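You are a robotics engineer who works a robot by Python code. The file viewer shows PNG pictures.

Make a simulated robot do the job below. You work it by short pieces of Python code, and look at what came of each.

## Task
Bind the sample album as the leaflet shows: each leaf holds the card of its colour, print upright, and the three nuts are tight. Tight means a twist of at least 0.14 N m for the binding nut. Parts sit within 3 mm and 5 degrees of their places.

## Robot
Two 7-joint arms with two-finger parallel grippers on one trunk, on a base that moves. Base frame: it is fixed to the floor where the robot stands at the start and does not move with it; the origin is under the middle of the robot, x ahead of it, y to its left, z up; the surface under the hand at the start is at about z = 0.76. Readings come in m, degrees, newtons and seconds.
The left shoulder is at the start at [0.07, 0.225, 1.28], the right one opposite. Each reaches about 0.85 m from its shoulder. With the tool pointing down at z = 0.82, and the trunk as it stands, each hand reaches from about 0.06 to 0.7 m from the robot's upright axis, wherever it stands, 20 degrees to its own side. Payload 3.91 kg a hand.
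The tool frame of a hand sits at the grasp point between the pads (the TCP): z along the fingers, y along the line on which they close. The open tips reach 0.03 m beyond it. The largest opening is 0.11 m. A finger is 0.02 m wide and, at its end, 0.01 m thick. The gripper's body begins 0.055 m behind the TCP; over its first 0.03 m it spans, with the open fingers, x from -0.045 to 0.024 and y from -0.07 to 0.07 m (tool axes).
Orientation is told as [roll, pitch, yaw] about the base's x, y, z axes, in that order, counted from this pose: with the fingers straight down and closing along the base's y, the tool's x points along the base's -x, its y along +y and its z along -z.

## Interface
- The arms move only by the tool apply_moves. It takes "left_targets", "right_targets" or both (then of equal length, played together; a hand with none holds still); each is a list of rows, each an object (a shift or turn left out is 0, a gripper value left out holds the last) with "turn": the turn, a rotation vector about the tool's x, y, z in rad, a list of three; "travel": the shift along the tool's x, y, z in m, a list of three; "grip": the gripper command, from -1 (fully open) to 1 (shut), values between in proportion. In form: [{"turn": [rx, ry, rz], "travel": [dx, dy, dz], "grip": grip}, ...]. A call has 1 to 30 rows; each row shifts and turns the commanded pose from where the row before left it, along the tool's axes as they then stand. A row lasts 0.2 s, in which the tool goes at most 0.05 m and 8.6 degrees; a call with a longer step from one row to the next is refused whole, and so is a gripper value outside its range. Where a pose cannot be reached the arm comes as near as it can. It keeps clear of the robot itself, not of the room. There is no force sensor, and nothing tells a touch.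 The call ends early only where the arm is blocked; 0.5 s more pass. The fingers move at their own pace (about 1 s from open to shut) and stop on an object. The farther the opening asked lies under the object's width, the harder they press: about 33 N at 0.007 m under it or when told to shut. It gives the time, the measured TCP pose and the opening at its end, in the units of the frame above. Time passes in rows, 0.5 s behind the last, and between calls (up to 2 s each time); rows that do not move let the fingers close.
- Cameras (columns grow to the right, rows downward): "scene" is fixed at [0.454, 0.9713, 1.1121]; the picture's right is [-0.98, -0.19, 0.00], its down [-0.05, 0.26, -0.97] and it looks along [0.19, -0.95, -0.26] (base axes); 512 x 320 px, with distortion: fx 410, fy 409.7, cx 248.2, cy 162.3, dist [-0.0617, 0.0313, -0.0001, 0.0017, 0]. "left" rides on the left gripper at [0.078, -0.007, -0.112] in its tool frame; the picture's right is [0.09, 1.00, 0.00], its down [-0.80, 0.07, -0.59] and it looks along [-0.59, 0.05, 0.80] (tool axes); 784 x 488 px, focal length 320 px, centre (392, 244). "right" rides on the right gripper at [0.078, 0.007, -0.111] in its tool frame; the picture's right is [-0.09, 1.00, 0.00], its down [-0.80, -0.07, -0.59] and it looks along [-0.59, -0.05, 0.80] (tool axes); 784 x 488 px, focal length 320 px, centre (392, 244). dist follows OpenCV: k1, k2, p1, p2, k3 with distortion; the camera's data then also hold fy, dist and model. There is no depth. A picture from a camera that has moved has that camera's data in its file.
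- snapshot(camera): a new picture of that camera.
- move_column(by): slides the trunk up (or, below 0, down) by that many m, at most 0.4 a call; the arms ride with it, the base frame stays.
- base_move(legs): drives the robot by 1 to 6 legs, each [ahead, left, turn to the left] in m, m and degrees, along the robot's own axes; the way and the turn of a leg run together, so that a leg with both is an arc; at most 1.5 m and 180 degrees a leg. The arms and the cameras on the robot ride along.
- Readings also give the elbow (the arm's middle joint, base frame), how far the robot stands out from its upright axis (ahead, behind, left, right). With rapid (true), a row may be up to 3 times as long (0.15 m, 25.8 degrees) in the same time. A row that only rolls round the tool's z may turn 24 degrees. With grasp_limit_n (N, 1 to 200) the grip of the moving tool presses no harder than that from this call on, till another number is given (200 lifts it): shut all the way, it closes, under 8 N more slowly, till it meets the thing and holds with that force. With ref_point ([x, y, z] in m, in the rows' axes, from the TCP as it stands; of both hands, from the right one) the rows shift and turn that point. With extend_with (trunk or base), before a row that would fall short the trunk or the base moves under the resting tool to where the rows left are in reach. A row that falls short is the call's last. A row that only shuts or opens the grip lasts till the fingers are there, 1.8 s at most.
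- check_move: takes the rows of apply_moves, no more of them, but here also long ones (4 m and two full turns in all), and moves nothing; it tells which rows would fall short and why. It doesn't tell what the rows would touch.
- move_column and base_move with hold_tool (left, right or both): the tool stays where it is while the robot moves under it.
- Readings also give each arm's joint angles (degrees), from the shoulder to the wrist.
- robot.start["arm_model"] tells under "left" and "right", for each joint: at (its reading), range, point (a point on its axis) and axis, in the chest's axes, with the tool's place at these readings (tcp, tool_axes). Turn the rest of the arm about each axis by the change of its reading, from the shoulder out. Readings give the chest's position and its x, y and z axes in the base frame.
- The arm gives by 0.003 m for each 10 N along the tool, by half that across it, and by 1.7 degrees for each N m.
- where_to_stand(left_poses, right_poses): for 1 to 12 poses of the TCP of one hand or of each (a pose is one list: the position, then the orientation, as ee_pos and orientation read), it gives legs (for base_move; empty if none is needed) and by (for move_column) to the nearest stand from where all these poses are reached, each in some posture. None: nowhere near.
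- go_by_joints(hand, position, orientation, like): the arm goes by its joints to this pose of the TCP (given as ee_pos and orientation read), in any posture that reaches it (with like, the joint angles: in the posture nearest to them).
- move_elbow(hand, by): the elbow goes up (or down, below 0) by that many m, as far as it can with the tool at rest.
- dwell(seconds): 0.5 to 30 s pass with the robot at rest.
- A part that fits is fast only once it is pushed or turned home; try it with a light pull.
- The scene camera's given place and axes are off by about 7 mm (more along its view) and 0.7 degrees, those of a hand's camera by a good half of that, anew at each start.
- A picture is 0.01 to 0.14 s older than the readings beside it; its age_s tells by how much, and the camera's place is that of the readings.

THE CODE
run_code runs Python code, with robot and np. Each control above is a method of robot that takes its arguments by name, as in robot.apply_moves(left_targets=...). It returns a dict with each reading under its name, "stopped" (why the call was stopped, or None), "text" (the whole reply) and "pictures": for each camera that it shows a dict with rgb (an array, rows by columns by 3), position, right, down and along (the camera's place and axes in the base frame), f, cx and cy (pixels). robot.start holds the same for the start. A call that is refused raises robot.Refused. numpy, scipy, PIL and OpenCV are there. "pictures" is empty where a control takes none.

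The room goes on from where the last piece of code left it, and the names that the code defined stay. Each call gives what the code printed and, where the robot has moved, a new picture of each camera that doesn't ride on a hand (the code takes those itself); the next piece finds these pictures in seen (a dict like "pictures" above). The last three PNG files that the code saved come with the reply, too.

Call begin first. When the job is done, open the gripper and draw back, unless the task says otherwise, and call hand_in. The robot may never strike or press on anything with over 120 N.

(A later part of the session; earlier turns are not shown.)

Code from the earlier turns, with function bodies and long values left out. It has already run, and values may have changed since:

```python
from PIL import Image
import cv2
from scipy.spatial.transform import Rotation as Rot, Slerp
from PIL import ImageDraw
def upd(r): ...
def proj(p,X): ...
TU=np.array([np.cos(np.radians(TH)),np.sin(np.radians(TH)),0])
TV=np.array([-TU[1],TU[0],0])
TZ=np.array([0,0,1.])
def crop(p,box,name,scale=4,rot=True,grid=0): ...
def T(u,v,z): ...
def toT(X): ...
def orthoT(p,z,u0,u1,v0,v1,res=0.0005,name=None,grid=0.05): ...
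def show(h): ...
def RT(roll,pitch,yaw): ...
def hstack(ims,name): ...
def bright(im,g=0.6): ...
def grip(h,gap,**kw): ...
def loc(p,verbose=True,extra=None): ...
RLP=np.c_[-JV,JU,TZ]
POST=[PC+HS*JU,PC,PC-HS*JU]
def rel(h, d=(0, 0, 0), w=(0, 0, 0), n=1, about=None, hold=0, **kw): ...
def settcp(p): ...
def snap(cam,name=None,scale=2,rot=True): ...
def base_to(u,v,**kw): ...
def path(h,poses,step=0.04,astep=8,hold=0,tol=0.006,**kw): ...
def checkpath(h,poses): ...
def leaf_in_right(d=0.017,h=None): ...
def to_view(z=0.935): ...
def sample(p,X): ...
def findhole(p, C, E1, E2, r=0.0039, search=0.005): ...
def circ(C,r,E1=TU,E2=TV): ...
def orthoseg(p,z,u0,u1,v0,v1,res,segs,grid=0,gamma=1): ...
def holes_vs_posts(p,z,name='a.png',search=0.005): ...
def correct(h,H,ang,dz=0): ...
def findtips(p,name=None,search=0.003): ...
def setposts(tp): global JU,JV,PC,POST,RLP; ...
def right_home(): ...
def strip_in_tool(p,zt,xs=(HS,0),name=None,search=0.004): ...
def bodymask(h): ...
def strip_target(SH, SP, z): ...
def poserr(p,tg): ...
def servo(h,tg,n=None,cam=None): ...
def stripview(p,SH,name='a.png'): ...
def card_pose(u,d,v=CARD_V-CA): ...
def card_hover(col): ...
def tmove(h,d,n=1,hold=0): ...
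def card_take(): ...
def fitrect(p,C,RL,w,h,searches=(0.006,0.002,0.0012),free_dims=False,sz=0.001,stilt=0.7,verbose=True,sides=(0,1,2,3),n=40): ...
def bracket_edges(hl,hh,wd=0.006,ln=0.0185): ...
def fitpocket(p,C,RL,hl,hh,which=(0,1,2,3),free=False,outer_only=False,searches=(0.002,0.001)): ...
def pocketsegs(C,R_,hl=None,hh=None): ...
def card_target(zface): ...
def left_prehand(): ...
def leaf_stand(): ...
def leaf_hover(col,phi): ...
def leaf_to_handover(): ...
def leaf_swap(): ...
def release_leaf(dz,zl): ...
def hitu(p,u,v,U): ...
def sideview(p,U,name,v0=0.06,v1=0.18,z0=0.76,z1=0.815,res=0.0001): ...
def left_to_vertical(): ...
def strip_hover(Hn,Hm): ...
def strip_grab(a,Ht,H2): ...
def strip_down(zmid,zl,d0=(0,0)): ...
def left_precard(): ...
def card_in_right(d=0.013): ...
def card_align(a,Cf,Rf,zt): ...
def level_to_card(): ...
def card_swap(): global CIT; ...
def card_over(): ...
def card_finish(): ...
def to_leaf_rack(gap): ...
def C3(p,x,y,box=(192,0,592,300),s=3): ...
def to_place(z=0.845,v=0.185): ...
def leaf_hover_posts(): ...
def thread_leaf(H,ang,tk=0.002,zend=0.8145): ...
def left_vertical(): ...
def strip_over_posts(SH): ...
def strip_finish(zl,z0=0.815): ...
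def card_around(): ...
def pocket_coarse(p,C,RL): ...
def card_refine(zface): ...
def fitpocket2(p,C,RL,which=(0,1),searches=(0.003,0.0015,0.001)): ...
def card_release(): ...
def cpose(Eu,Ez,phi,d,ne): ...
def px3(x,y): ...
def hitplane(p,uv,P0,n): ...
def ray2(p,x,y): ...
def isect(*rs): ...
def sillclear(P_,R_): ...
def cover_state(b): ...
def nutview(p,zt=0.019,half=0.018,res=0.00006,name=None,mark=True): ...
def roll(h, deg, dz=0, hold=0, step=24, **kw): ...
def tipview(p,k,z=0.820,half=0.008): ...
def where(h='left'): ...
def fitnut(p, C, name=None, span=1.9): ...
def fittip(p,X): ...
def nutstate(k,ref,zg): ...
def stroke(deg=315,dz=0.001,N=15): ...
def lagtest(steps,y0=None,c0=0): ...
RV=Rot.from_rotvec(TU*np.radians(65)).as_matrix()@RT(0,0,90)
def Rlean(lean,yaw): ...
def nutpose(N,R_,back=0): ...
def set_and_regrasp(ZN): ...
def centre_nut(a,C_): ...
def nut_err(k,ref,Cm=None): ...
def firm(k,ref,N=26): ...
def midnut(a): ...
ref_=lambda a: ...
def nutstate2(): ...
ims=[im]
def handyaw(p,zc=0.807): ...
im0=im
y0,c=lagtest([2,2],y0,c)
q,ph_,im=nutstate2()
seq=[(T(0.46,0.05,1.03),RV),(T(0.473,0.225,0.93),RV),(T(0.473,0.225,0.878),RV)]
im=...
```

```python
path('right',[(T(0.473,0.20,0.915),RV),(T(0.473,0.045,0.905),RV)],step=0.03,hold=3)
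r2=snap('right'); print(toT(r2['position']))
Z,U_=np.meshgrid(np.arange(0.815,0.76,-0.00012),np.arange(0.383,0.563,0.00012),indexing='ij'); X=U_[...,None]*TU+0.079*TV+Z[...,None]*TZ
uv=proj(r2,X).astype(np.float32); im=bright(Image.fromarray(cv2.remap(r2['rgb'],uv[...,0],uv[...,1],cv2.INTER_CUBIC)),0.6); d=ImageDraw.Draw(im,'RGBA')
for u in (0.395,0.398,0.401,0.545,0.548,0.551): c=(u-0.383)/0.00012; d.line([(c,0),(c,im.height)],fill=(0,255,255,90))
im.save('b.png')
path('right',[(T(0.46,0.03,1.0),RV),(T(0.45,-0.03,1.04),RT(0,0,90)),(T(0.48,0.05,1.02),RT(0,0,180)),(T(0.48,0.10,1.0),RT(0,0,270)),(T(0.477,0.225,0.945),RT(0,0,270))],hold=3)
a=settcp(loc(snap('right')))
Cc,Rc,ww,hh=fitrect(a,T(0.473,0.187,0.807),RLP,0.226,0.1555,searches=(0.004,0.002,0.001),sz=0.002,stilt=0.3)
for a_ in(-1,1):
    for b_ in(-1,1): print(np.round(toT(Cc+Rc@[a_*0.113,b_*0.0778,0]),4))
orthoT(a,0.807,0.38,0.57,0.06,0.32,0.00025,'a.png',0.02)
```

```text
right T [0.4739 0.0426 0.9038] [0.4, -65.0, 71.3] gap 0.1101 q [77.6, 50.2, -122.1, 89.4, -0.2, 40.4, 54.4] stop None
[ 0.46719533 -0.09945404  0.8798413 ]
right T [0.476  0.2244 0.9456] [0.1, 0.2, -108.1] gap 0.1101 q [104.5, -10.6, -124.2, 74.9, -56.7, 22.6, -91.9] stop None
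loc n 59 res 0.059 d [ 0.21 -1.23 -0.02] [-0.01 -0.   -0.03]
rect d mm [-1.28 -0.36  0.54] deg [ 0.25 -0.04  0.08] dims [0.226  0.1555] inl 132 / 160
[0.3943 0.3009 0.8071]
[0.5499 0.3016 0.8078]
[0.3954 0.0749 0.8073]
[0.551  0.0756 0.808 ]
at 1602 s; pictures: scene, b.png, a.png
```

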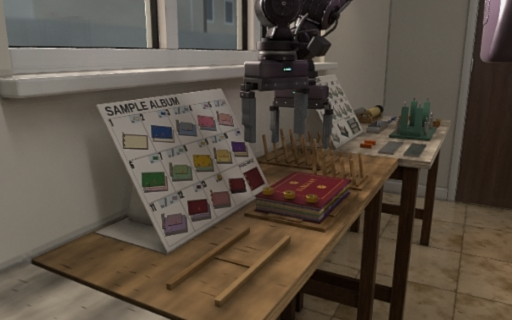

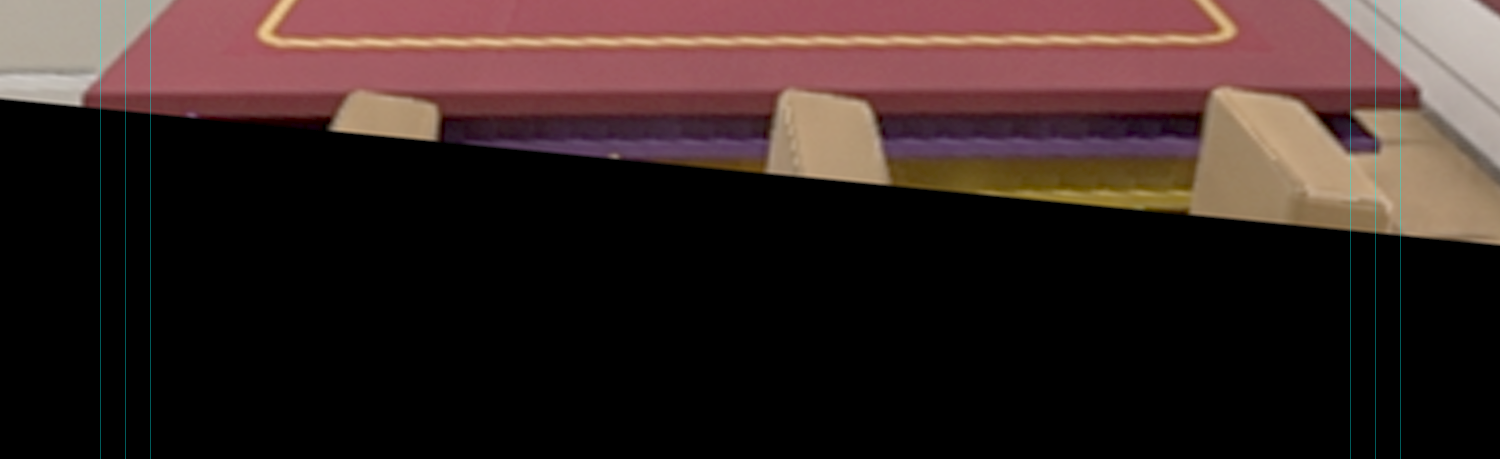

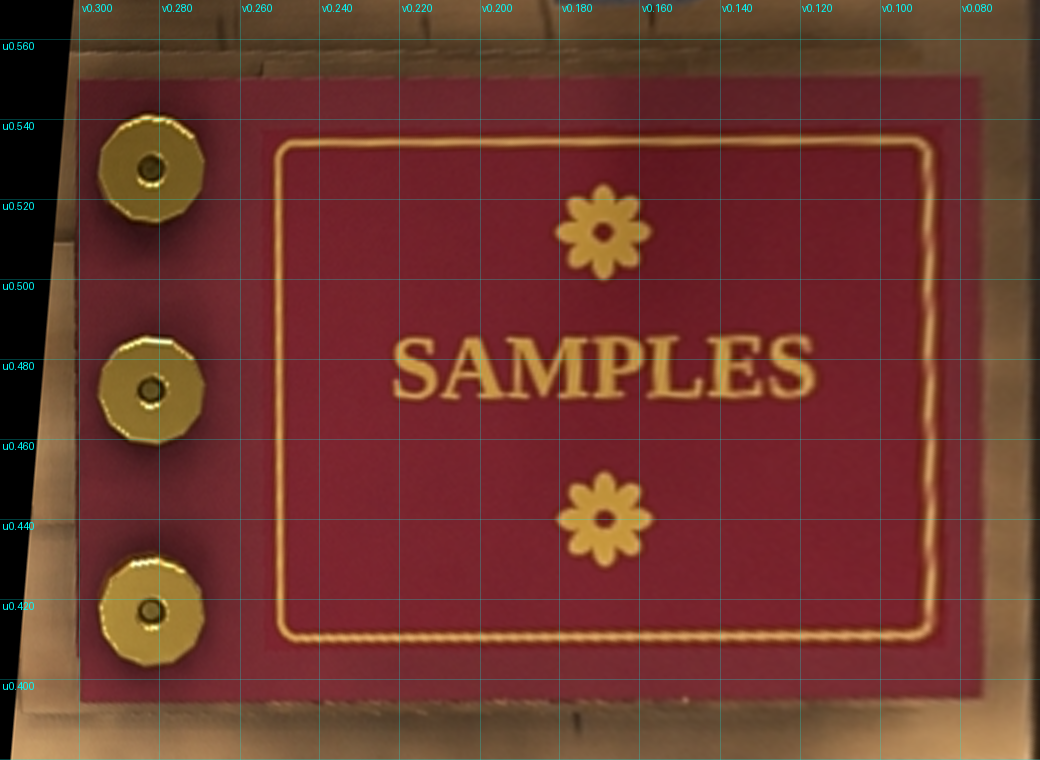

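```python
RV2=Rot.from_rotvec(TU*np.radians(45)).as_matrix()@RT(0,0,90)
right_home()
path('right',[(T(0.473,0.09,0.96),RV2),(T(0.473,0.10,0.88),RV2)],step=0.03,hold=3)
r2=snap('right'); print(toT(r2['position']))
Z,U_=np.meshgrid(np.arange(0.815,0.755,-0.00012),np.arange(0.383,0.563,0.00012),indexing='ij'); X=U_[...,None]*TU+0.079*TV+Z[...,None]*TZ
uv=proj(r2,X).astype(np.float32); im=bright(Image.fromarray(cv2.remap(r2['rgb'],uv[...,0],uv[...,1],cv2.INTER_CUBIC)),0.6); d=ImageDraw.Draw(im,'RGBA')
for u in (0.395,0.398,0.401,0.545,0.548,0.551): c=(u-0.383)/0.00012; d.line([(c,0),(c,im.height)],fill=(0,255,255,90))
im.save('b.png')
```

```text
right T [ 0.4183 -0.1005  1.0689] [0.0, 0.0, 71.7] gap 0.1101 q [127.1, 53.0, -124.1, 119.5, -76.6, 16.7, 62.1] stop None
right T [0.474  0.1026 0.8809] [0.1, -44.9, 71.6] gap 0.1101 q [82.9, 39.0, -120.6, 93.2, -18.3, 18.8, 57.5] stop None
[ 0.46709148 -0.03967775  0.90712663]
at 1612 s; pictures: scene, b.png
```

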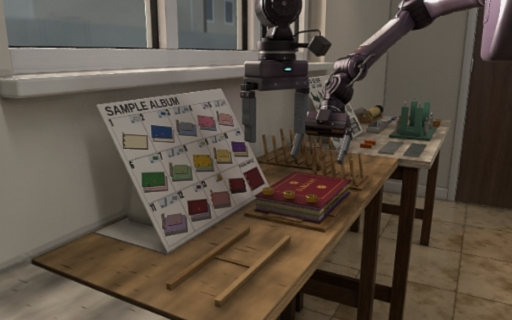

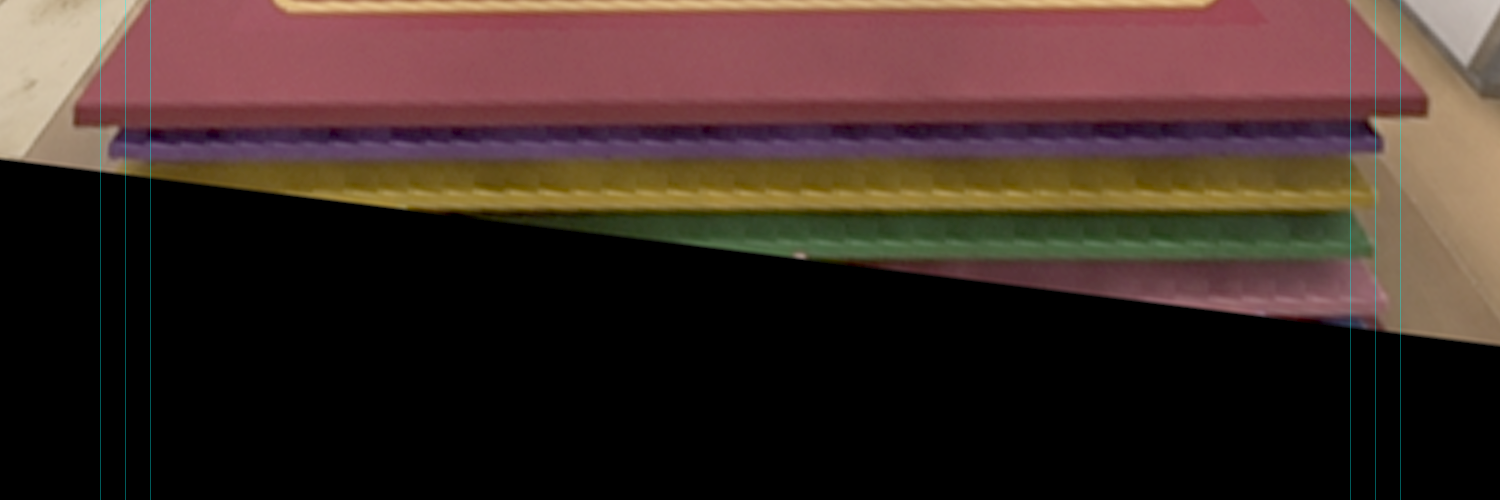

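```python
RV3=Rot.from_rotvec(TU*np.radians(30)).as_matrix()@RT(0,0,90)
path('right',[(T(0.473,0.09,0.875),RV3)],step=0.02,astep=5,hold=3)
r2=snap('right'); print(toT(r2['position']))
uv=proj(r2,X).astype(np.float32); im=bright(Image.fromarray(cv2.remap(r2['rgb'],uv[...,0],uv[...,1],cv2.INTER_CUBIC)),0.6); d=ImageDraw.Draw(im,'RGBA')
for u in (0.395,0.398,0.401,0.545,0.548,0.551): c=(u-0.383)/0.00012; d.line([(c,0),(c,im.height)],fill=(0,255,255,90))
im.save('b.png')
path('right',[(T(0.46,0.05,0.98),RV3),(T(0.40,-0.12,1.08),RT(0,0,90))])
path('left',[(T(0.40,0.42,1.08),RT(0,0,-60))],hold=2)
base_to(-0.08,0.14); upd(robot.dwell(seconds=2)); show('left'); show('right')
s_=snap('scene'); crop(s_,(20,70,450,320),'a.png',3,rot=False)
```

```text
right T [0.4733 0.0886 0.8749] [-0.1, -30.2, 71.6] gap 0.1101 q [88.7, 34.1, -122.3, 94.8, -30.5, 10.9, 61.9] stop None
[ 0.46589896 -0.0422338   0.93618962]
right T [ 0.4007 -0.1199  1.0808] [-0.1, -0.2, 71.8] gap 0.1101 q [130.7, 58.9, -124.6, 123.3, -79.9, 17.1, 59.9] stop None
left T [0.3999 0.4191 1.0777] [-0.2, 0.1, -78.6] gap 0.1096 q [133.0, 61.6, -127.5, 121.9, -81.3, 16.9, 84.6] stop None
base [-0.078  0.145] -18.1 None
left T [0.3248 0.4269 1.0794] [-0.2, 0.1, -78.6] gap 0.1096 q [133.0, 61.6, -127.5, 121.9, -81.3, 16.8, 84.6] stop None
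right T [ 0.3253 -0.1129  1.0804] [0.1, -0.1, 71.7] gap 0.1101 q [131.4, 58.4, -125.5, 123.3, -79.6, 17.6, 59.9] stop None
at 1621 s; pictures: scene, b.png, a.png
```

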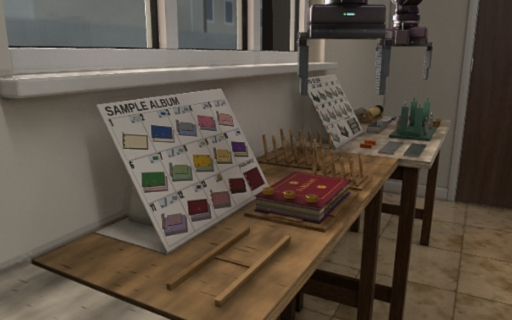

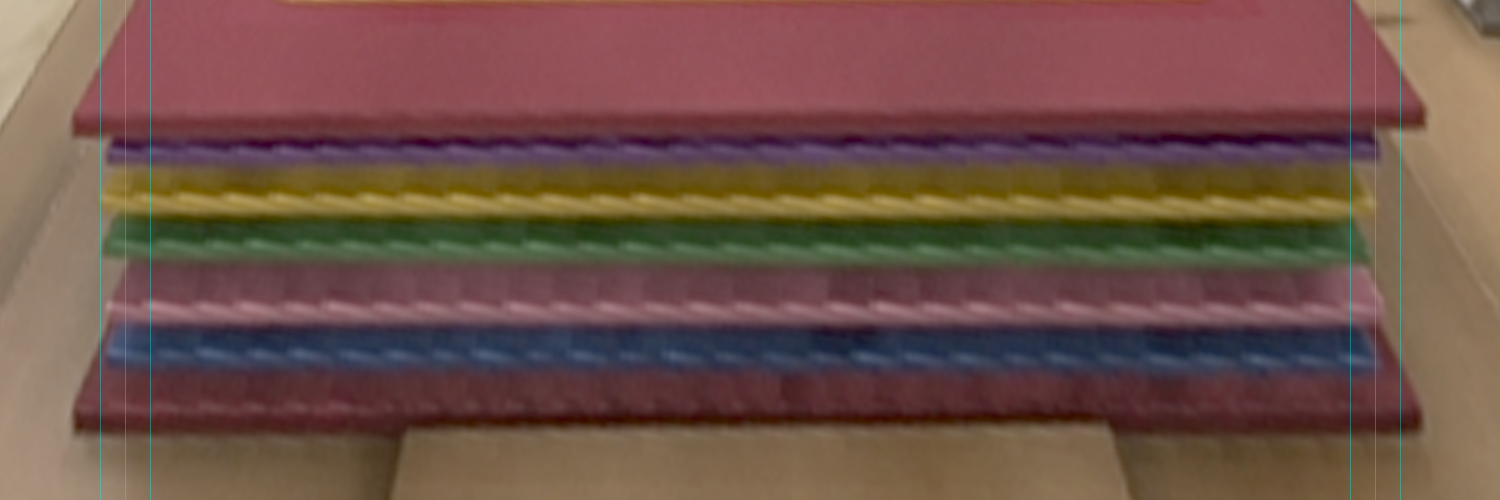

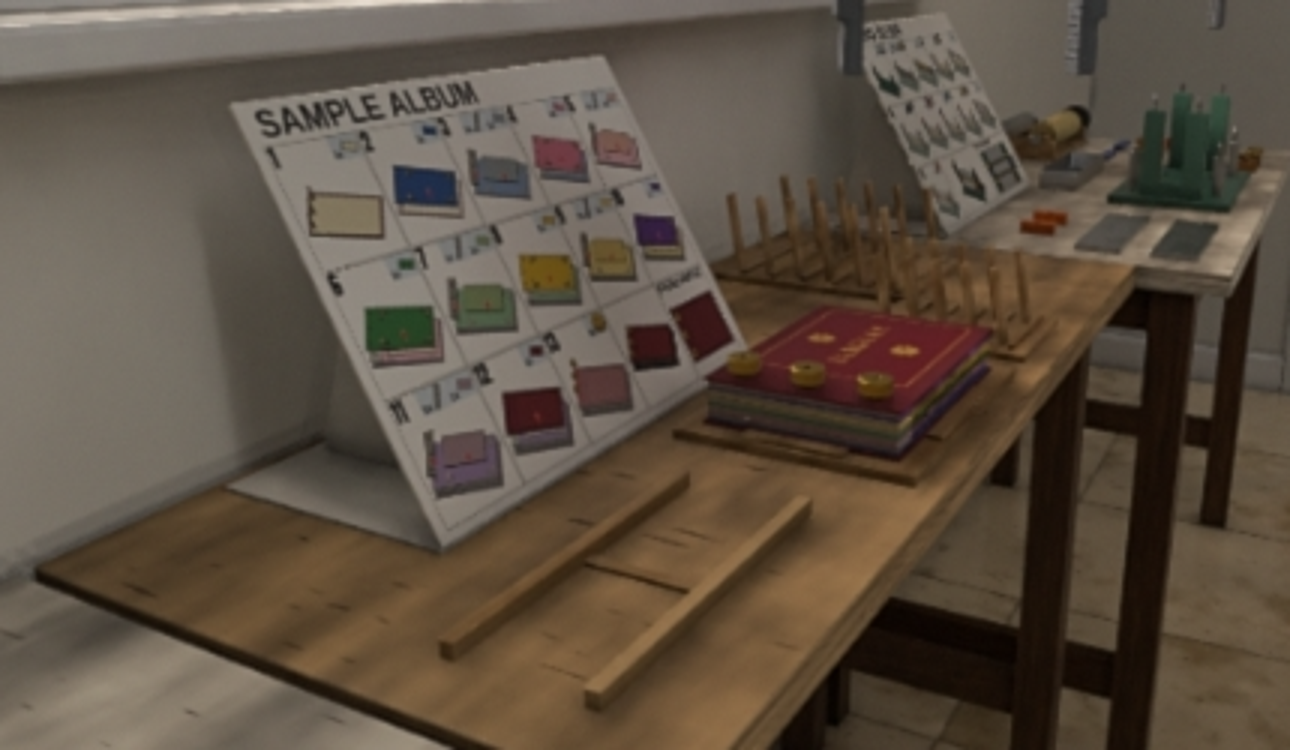

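Request:
hand_in()

```text
Handed in.
```

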